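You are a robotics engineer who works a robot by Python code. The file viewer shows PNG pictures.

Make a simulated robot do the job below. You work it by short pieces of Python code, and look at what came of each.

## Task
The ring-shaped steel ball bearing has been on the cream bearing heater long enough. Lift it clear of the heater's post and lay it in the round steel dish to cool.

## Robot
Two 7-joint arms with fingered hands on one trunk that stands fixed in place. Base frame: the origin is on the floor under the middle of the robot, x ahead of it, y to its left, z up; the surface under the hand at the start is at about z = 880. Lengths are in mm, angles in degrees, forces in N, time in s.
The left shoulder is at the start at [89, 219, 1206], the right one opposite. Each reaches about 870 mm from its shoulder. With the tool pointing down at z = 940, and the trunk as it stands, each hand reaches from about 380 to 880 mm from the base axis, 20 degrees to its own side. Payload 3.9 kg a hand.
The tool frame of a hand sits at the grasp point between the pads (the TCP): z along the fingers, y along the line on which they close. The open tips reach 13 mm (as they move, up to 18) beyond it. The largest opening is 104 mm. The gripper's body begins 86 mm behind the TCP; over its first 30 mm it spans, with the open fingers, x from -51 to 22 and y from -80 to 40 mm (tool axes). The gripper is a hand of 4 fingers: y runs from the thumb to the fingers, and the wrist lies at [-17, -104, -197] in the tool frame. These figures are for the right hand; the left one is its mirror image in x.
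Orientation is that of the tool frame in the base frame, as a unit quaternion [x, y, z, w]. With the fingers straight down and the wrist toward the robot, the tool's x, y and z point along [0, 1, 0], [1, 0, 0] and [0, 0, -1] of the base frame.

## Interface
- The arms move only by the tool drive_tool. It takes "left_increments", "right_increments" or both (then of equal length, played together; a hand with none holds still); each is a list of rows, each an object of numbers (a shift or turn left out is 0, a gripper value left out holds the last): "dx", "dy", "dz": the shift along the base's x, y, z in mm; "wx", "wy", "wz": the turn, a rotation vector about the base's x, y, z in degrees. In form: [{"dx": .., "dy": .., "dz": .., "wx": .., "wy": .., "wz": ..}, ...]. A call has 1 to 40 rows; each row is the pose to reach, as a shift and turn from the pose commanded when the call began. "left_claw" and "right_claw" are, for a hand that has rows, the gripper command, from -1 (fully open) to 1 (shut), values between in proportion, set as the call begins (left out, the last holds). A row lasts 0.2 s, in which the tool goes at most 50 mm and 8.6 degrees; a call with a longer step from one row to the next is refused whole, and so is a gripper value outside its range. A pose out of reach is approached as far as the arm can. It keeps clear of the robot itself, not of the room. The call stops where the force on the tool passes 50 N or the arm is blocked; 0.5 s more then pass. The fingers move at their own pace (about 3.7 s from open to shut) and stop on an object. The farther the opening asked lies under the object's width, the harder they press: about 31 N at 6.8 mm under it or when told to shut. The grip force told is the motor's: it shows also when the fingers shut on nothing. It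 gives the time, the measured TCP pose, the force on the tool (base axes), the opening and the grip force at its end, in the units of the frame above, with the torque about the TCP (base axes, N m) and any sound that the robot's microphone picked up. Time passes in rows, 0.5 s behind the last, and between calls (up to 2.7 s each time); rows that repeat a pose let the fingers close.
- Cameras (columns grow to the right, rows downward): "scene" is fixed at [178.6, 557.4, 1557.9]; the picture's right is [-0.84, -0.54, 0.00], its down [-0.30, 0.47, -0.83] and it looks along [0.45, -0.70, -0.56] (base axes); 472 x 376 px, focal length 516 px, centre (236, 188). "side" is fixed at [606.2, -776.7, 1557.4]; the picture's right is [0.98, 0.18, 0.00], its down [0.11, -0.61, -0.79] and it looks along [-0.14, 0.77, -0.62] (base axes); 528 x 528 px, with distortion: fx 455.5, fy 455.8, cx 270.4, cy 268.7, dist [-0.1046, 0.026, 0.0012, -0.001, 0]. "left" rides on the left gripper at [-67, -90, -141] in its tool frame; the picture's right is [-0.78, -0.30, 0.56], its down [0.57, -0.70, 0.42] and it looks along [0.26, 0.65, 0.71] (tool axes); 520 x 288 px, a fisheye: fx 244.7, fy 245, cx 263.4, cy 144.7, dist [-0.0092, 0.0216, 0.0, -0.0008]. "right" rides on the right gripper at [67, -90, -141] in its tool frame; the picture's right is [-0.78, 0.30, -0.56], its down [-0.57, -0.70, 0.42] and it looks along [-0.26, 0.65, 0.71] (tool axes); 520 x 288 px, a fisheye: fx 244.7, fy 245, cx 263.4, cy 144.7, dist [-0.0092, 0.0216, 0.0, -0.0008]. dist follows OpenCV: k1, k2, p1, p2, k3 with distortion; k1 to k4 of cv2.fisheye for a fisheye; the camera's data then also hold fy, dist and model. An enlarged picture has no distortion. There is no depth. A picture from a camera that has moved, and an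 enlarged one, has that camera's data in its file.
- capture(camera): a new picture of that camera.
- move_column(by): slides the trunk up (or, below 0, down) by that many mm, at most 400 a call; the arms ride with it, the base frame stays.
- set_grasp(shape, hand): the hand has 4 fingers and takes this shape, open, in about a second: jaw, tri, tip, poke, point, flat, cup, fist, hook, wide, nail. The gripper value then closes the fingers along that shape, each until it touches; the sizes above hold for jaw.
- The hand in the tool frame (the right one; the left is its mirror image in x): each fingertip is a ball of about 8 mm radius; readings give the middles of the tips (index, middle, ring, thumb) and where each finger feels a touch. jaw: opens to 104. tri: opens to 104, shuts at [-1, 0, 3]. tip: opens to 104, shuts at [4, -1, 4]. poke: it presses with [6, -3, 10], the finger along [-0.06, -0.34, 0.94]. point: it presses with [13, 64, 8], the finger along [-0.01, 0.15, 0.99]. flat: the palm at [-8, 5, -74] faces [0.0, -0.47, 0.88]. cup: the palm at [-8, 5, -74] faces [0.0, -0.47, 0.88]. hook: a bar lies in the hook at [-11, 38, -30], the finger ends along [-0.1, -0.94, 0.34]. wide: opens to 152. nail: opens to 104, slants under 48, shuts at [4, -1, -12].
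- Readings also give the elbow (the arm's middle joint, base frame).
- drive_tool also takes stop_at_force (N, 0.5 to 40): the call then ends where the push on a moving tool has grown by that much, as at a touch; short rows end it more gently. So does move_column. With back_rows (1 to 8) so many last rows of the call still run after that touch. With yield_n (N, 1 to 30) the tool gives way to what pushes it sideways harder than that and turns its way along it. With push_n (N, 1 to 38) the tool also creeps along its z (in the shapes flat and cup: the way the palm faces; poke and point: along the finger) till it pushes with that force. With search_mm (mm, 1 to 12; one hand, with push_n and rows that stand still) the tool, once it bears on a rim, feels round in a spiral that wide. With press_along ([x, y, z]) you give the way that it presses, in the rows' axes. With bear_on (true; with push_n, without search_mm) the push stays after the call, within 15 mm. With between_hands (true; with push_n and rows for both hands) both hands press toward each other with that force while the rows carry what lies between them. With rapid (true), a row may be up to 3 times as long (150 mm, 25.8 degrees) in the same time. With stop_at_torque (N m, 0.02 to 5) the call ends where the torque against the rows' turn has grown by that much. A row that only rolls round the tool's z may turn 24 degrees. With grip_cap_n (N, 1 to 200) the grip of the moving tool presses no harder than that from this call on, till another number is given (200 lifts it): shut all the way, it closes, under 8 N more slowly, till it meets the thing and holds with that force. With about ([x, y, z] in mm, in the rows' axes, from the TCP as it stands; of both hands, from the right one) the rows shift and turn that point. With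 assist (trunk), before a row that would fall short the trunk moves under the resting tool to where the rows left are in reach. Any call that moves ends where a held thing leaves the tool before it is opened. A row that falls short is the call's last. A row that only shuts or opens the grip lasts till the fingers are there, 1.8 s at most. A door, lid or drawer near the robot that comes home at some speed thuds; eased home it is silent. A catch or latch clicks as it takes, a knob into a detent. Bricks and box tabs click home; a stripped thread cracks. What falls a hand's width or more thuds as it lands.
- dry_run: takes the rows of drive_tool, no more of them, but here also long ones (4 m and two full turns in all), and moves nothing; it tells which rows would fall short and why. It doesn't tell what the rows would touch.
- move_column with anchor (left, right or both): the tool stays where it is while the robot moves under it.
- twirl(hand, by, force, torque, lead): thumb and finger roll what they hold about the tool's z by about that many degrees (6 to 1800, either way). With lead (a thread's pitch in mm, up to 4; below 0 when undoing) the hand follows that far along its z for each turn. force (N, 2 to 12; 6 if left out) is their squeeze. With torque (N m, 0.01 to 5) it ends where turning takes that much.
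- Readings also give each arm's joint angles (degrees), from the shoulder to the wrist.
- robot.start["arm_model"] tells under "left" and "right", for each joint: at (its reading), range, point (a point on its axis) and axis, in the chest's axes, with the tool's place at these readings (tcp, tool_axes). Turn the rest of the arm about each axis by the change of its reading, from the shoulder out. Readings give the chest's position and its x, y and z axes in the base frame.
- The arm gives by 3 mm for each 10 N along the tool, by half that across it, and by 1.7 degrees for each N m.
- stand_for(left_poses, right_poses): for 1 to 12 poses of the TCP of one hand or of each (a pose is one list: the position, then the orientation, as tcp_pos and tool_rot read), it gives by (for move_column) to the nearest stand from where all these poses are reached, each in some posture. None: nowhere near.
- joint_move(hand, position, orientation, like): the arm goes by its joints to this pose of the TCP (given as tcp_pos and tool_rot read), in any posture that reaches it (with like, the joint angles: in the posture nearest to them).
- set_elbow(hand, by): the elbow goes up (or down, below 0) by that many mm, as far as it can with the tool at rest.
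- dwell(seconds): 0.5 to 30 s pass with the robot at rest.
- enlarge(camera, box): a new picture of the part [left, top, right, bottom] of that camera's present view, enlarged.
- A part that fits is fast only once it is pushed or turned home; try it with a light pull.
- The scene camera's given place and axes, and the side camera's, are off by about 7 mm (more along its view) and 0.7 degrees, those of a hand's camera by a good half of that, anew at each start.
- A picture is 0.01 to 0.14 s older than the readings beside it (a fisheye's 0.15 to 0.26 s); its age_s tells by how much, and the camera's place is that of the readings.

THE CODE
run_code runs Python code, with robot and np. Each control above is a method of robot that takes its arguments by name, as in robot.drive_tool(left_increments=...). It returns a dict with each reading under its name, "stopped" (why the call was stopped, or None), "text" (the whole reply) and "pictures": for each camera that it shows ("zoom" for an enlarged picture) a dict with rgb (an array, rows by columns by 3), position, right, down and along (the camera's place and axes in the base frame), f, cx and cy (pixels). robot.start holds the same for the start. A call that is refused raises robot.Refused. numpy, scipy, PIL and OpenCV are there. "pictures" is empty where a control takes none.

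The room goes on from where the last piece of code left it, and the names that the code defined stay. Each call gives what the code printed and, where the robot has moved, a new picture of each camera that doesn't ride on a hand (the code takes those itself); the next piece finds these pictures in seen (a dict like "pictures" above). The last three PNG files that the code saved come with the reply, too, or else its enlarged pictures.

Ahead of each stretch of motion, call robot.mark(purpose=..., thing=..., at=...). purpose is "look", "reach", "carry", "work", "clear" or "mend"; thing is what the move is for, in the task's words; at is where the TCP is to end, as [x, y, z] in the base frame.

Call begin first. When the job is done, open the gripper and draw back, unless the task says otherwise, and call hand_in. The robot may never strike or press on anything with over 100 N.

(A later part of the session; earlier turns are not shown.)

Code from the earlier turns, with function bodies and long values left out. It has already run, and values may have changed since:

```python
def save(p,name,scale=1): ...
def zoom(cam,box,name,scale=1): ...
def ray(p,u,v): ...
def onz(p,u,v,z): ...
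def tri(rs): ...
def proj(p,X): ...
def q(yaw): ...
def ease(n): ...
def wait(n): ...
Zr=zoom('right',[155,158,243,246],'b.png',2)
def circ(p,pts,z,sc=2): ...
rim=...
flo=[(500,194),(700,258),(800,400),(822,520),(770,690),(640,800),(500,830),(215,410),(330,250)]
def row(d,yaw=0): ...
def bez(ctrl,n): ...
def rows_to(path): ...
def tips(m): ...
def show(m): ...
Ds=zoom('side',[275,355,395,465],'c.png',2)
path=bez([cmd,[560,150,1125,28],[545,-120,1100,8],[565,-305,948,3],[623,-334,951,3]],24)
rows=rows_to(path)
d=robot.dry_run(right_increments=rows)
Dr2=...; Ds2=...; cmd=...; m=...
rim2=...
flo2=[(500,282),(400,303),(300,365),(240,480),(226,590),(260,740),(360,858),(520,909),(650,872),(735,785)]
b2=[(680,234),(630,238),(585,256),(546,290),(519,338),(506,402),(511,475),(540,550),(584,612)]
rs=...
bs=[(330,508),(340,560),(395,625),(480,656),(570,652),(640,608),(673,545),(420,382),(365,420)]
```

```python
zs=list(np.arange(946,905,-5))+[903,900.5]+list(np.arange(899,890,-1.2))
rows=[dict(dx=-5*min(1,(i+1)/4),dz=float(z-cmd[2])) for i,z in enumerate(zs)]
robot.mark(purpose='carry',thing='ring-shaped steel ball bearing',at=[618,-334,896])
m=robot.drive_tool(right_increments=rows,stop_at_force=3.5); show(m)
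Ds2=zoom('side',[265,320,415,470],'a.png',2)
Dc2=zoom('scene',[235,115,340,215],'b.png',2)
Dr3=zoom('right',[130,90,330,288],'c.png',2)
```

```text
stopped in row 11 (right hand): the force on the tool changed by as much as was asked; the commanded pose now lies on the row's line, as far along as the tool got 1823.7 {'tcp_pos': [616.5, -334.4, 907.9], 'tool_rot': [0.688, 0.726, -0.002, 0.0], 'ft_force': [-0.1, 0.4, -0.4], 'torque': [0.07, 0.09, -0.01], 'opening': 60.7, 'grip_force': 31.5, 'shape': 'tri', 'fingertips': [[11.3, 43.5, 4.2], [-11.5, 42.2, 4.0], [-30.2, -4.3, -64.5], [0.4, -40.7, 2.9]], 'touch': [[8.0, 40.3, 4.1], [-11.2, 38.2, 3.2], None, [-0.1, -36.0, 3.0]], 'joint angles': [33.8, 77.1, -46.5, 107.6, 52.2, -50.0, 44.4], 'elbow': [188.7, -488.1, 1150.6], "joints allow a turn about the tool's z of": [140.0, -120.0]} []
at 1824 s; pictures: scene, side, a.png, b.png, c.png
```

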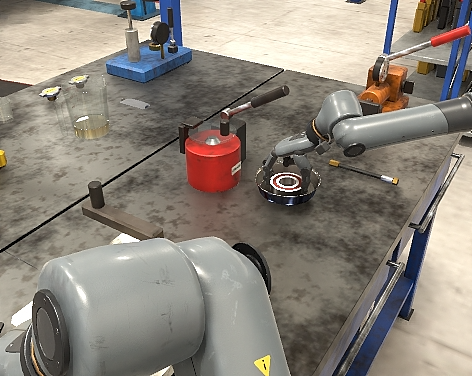

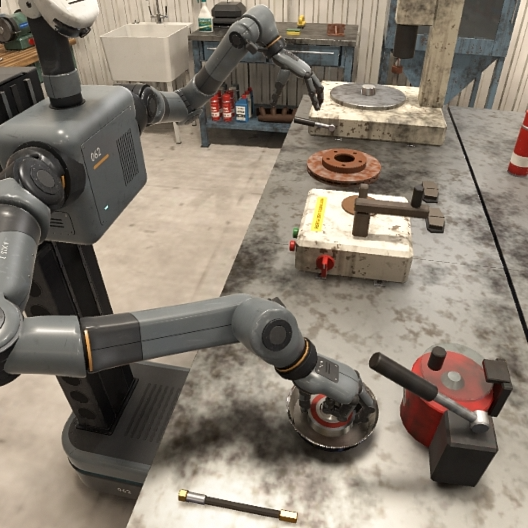

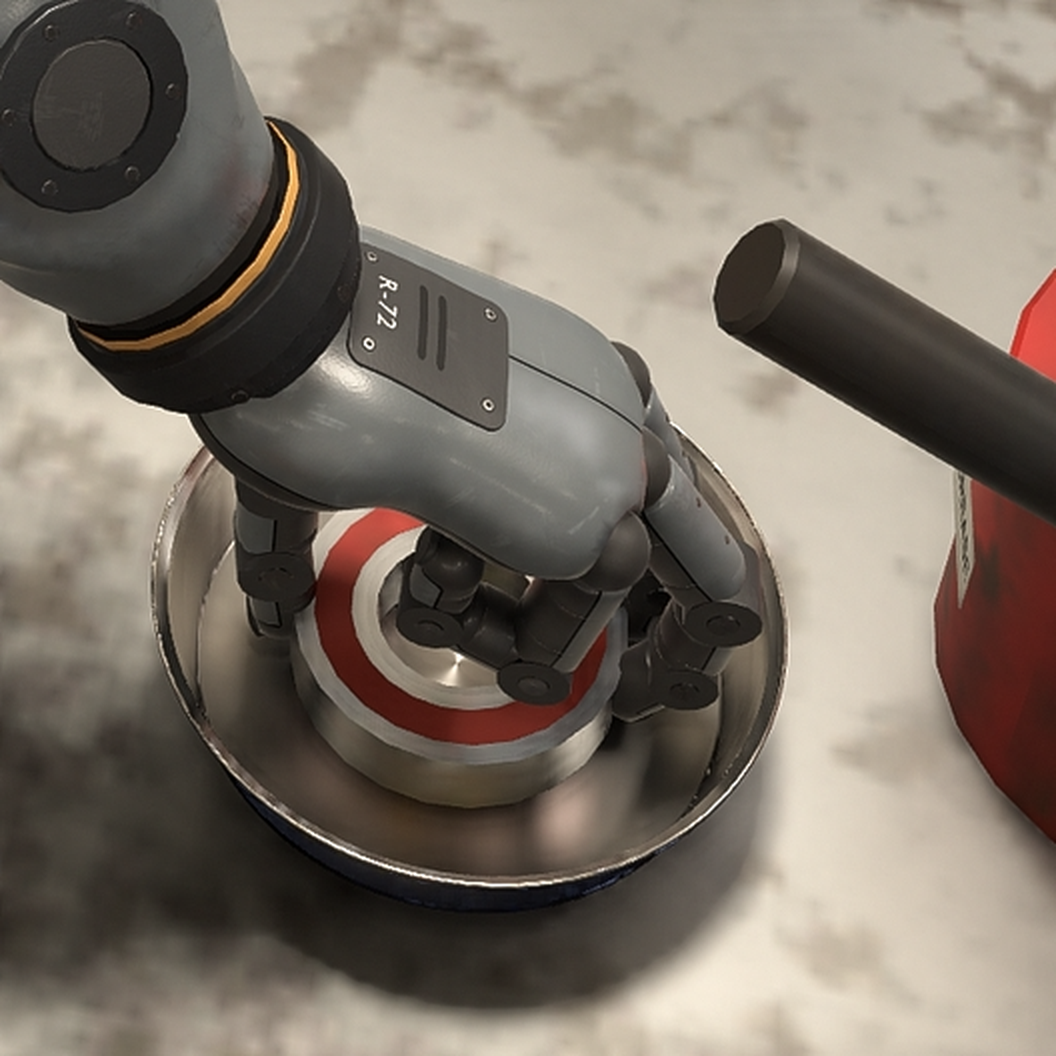

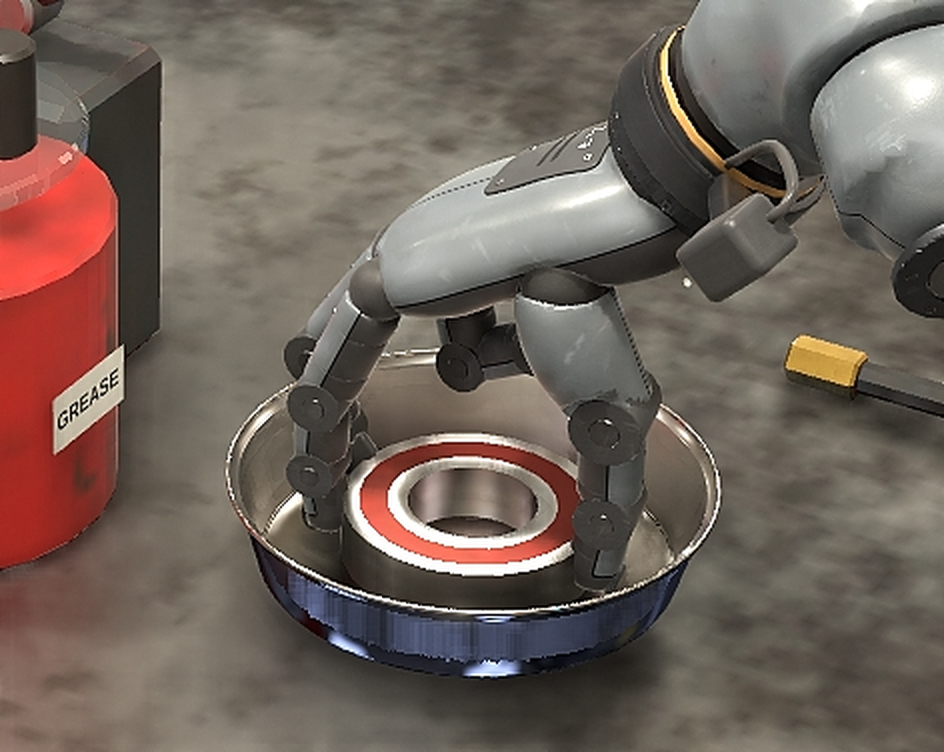

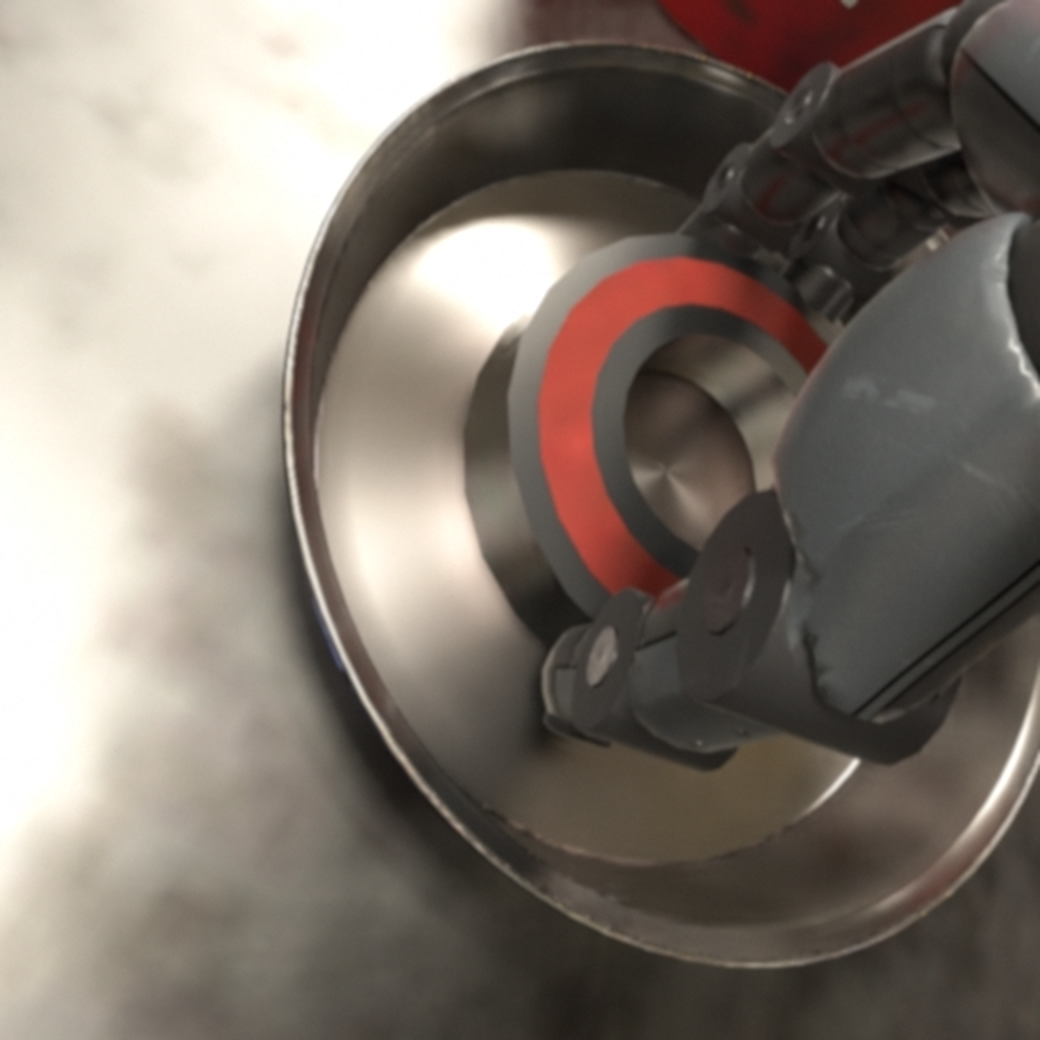

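```python
flo3=[(580,170),(680,192),(470,195),(380,270),(330,370),(317,470),(345,610),(530,835),(660,864),(790,825),(850,772)]
for z in (884,888,892,896): print(z,circ(Dr3,flo3,z),circ(Dr2,flo2,z),circ(Zr,flo,z))
print('floor centre',tri([ray(Zr,532/2,495/2),ray(Dr3,668/2,474/2)]))
bb=[(503,330),(476,372),(464,428),(468,494),(488,560),(522,618)]
for z in (888,890,892,894): print('bearing bottom',z,circ(Dr3,bb,z))
```

```text
884 (array([ 625.2, -336.7]), np.float64(133.0), 0.25) (array([ 623.8, -335.4]), np.float64(131.3), 0.39) (array([ 625.6, -333.9]), np.float64(129.1), 0.23)
888 (array([ 622.7, -335.2]), np.float64(129.8), 0.25) (array([ 622. , -334.1]), np.float64(128.7), 0.39) (array([ 624. , -333.2]), np.float64(128.0), 0.23)
892 (array([ 620.3, -333.6]), np.float64(126.6), 0.24) (array([ 620.2, -332.9]), np.float64(126.2), 0.38) (array([ 622.4, -332.4]), np.float64(127.0), 0.23)
896 (array([ 617.8, -332.1]), np.float64(123.3), 0.24) (array([ 618.3, -331.7]), np.float64(123.6), 0.37) (array([ 620.9, -331.7]), np.float64(125.9), 0.23)
floor centre (array([ 622.2, -334.2,  889. ]), [1.4, 1.4])
bearing bottom 888 (array([ 623.3, -335.1]), np.float64(82.5), 0.19)
bearing bottom 890 (array([ 622. , -334.3]), np.float64(81.5), 0.19)
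bearing bottom 892 (array([ 620.8, -333.6]), np.float64(80.5), 0.19)
bearing bottom 894 (array([ 619.5, -332.8]), np.float64(79.4), 0.19)
at 1824 s; pictures: none, as the robot has not moved
```

```python
robot.mark(purpose='clear',thing='ring-shaped steel ball bearing',at=[520,-325,1080])
m=robot.drive_tool(right_increments=[dict(dx=0),dict(dx=0),dict(dx=.7),dict(dx=1.5),dict(dx=1.5)],right_claw=-0.66); show(m)
Ds2=zoom('side',[265,320,415,470],'a.png',2)
Dr4=zoom('right',[130,90,330,288],'c.png',2)
```

```text
None 1826.3 {'tcp_pos': [619.1, -334.3, 908.9], 'tool_rot': [0.688, 0.725, 0.0, 0.003], 'ft_force': [-1.4, -0.9, 0.9], 'torque': [-0.02, -0.04, -0.06], 'opening': 85.8, 'grip_force': 0.1, 'shape': 'tri', 'fingertips': [[11.2, 50.9, 3.6], [-11.0, 50.1, 4.5], [-30.0, -7.0, -54.0], [0.6, -52.5, 2.9]], 'touch': [None, [-11.3, 66.9, -7.3], None, None], 'joint angles': [34.1, 76.5, -46.6, 107.0, 51.9, -50.0, 44.4], 'elbow': [190.6, -486.2, 1148.0], "joints allow a turn about the tool's z of": [150.0, -120.0]} []
at 1826 s; pictures: scene, side, a.png, c.png
```

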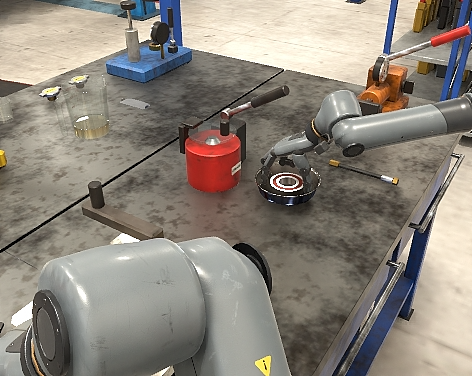

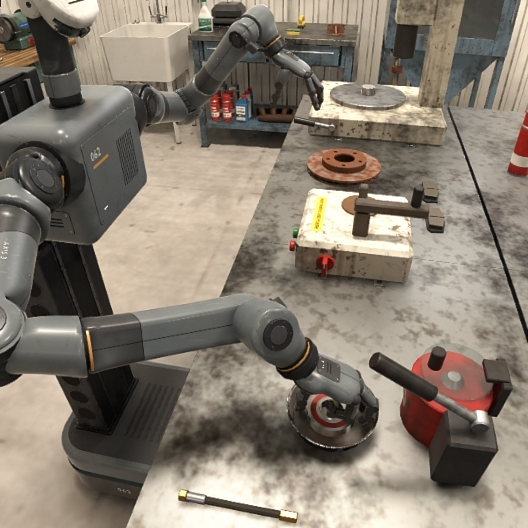

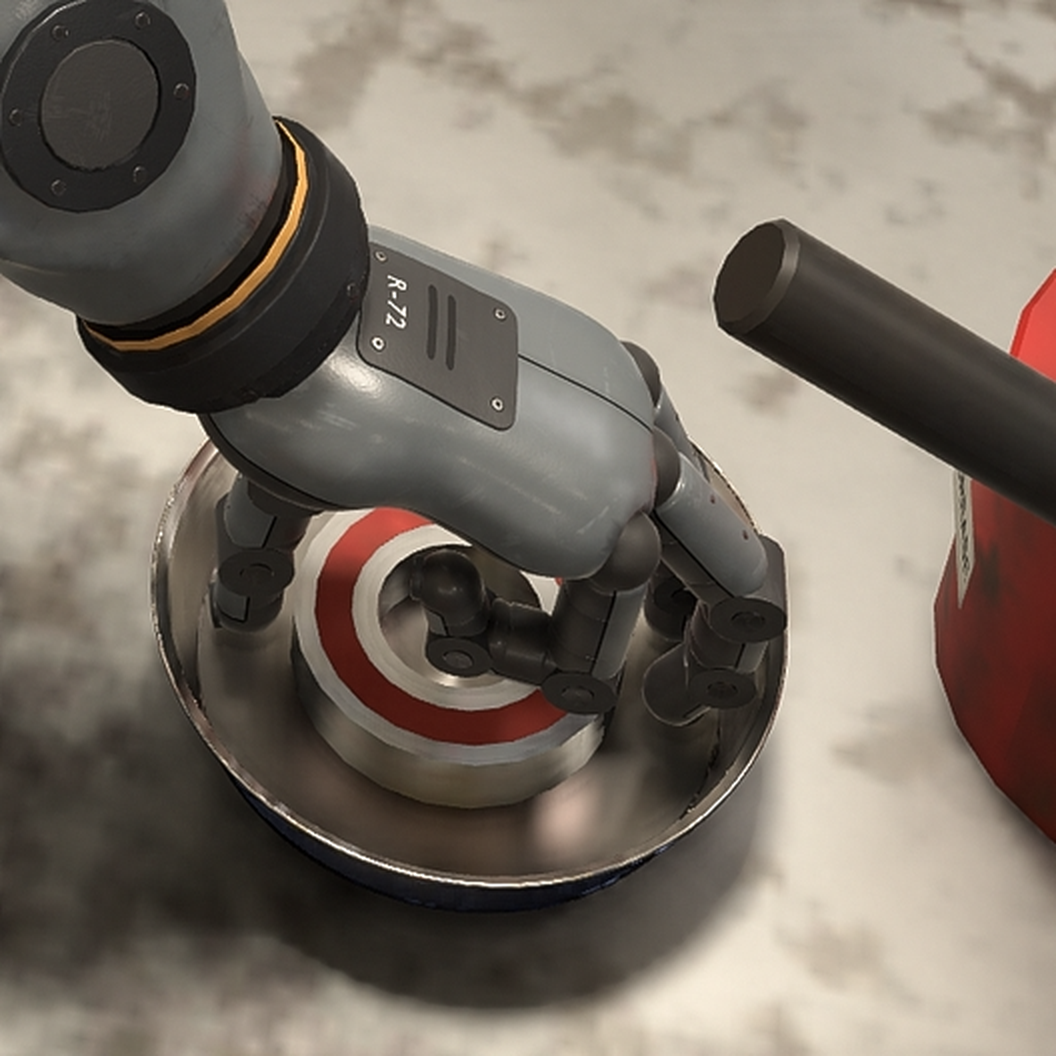

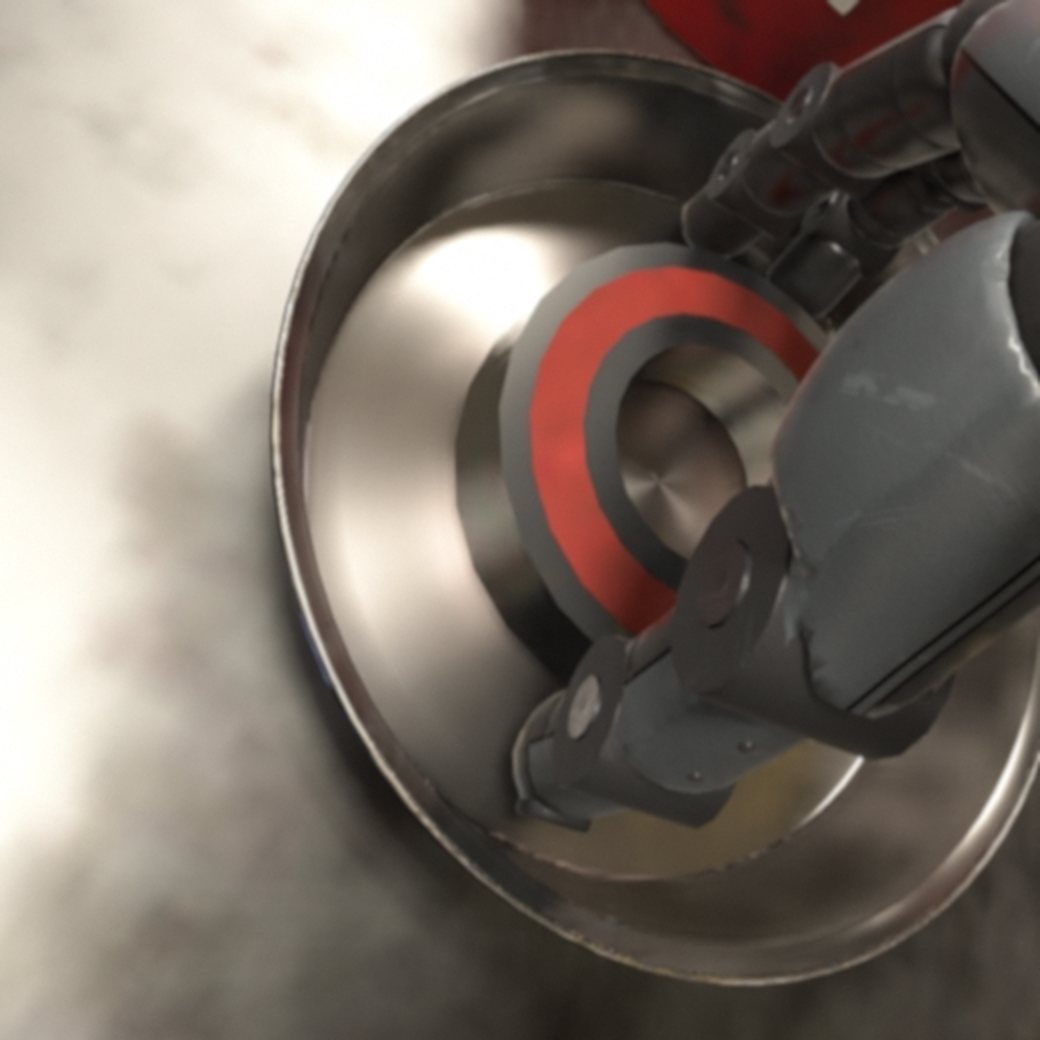

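```python
path=bez([[0,0,0],[0,0,60],[-5,1,55],[-105,10,160]],12); print(path)
rows=[row(p) for p in path]; d=robot.dry_run(right_increments=rows)
if 'every row is in reach' in d['text']:
    robot.mark(purpose='clear',thing='ring-shaped steel ball bearing',at=[514,-324,1069])
    m=robot.drive_tool(right_increments=rows); show(m)
    zoom('side',[265,330,415,480],'a.png',2)
    zoom('scene',[225,120,350,220],'b.png',2)
    zoom('side',[280,150,460,300],'c.png',2)
else: print(d['text'])
```

```text
[[  -0.     0.     3.4]
 [  -0.1    0.    13.3]
 [  -1.2    0.2   29.1]
 [  -6.7    0.8   48.9]
 [ -19.4    2.1   69. ]
 [ -36.3    3.7   88.4]
 [ -54.     5.3  107. ]
 [ -70.6    6.9  124.2]
 [ -84.9    8.2  139. ]
 [ -95.8    9.2  150.4]
 [-102.7    9.8  157.6]
 [-105.    10.   160. ]]
None 1828.9 {'tcp_pos': [514.2, -324.6, 1068.9], 'tool_rot': [0.689, 0.725, 0.0, 0.0], 'ft_force': [0.0, 0.0, -0.4], 'torque': [0.02, -0.03, 0.01], 'opening': 86.3, 'grip_force': 0.1, 'shape': 'tri', 'fingertips': [[11.2, 50.9, 3.6], [-10.7, 51.0, 4.1], [-30.0, -7.0, -54.0], [0.6, -52.5, 2.9]], 'joint angles': [31.1, 114.8, -30.3, 133.5, 81.5, -47.0, 48.2], 'elbow': [95.3, -489.4, 1313.6], "joints allow a turn about the tool's z of": [130.0, -210.0]} []
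at 1829 s; pictures: scene, side, a.png, b.png, c.png
```

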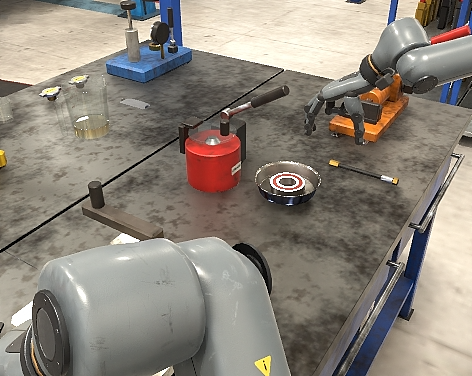

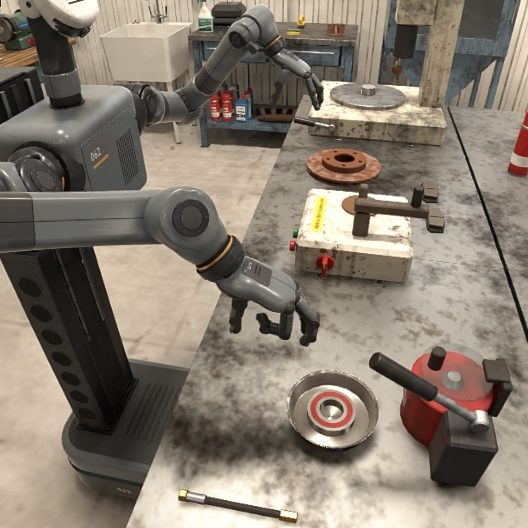

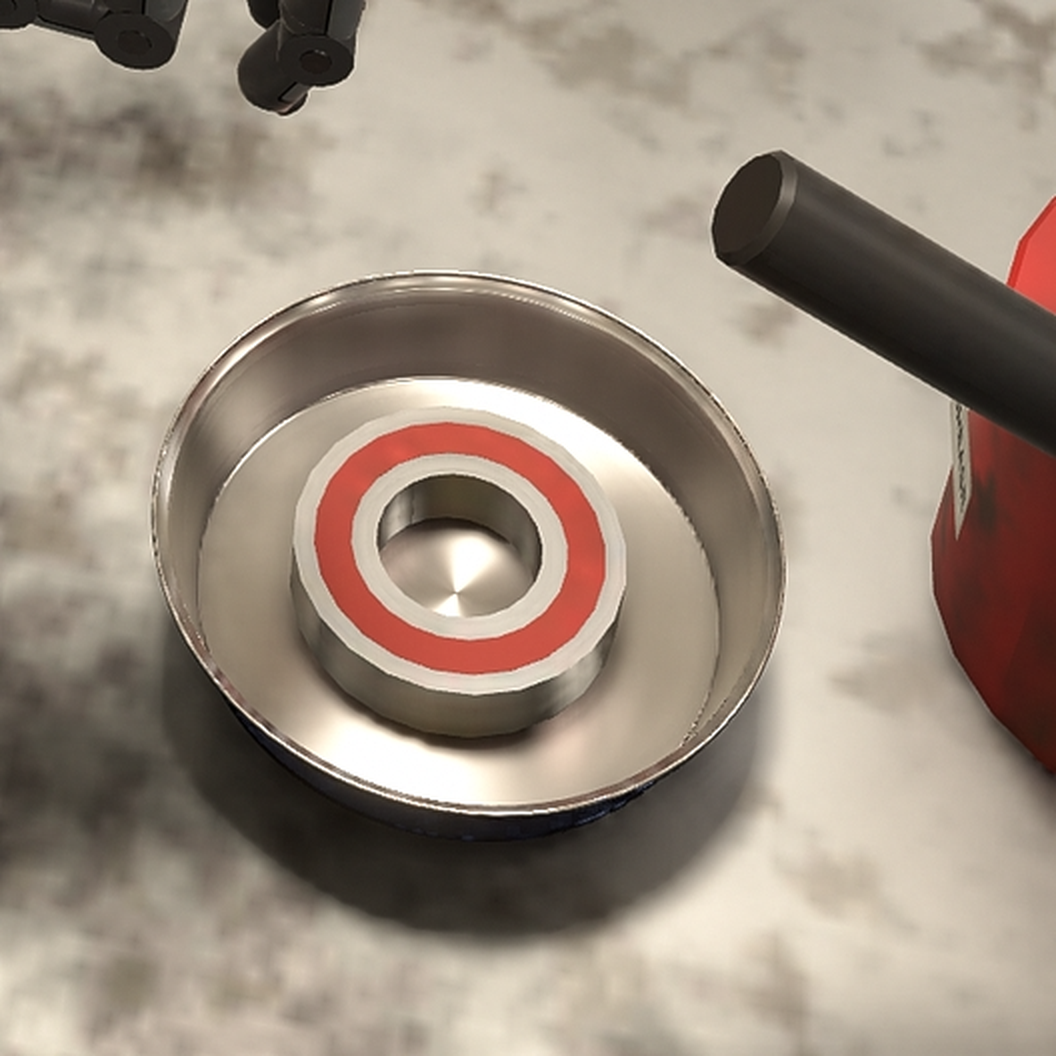

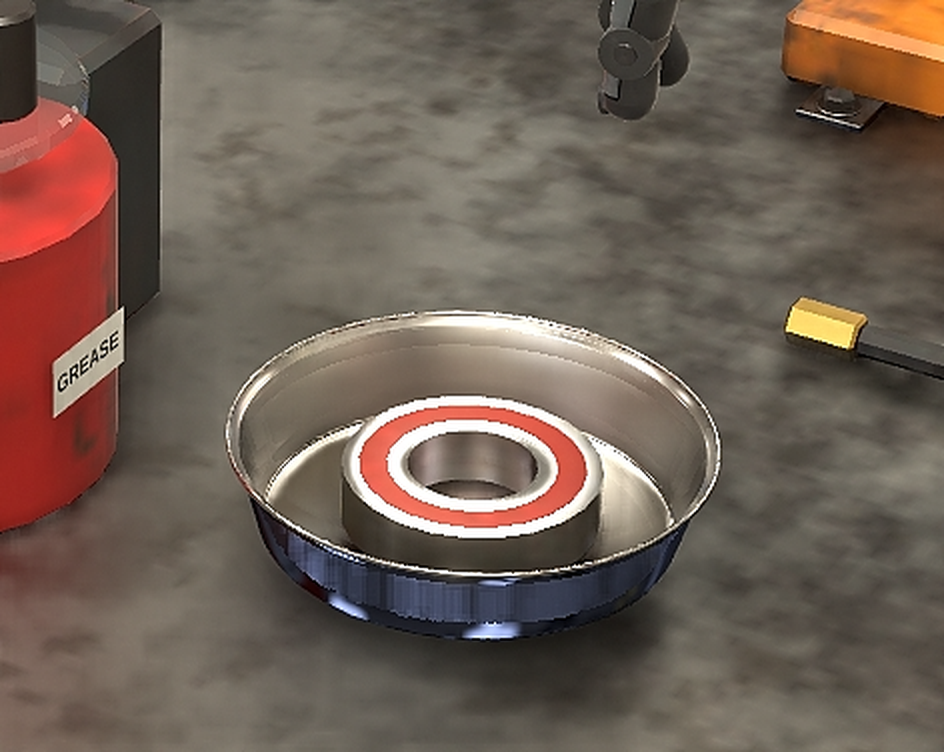

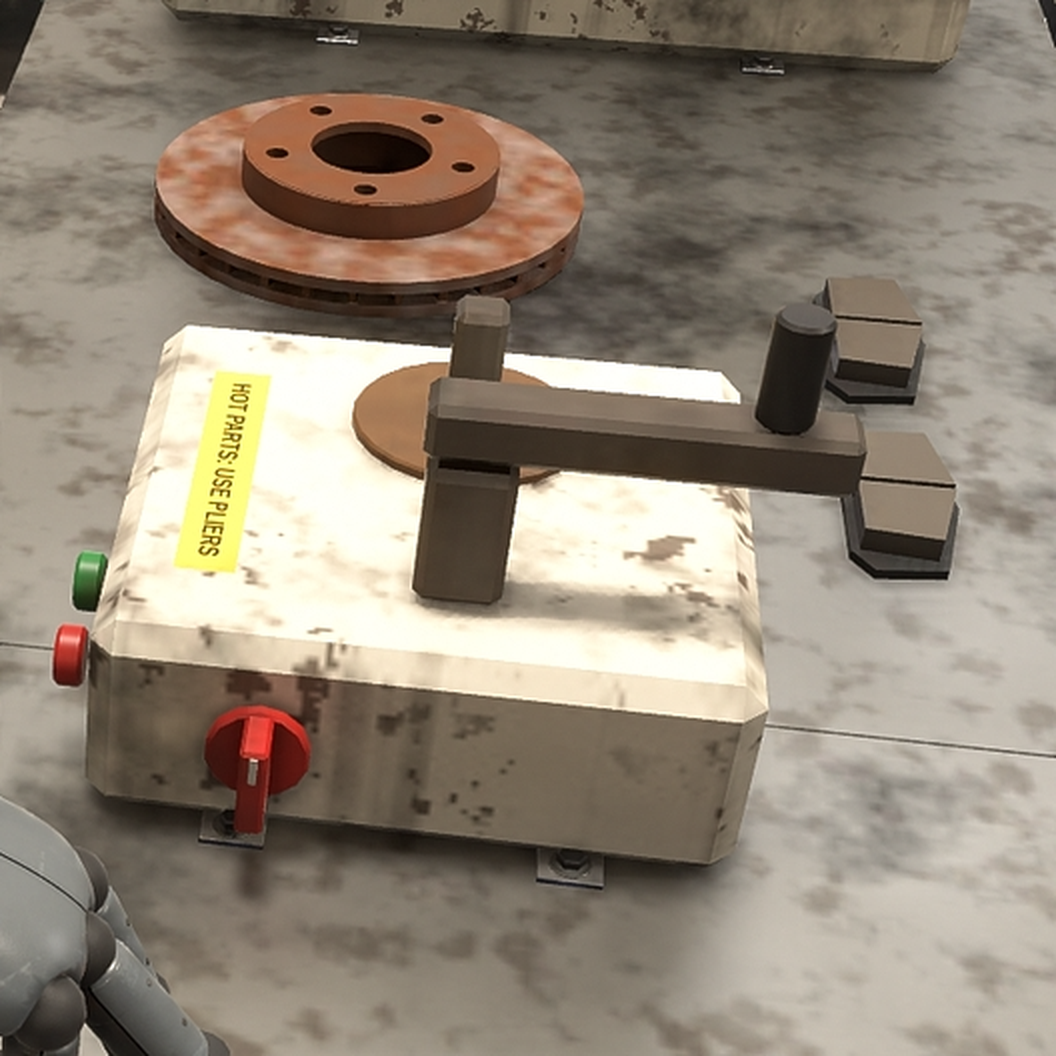

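Request:
hand_in()

```text
Handed in.
```

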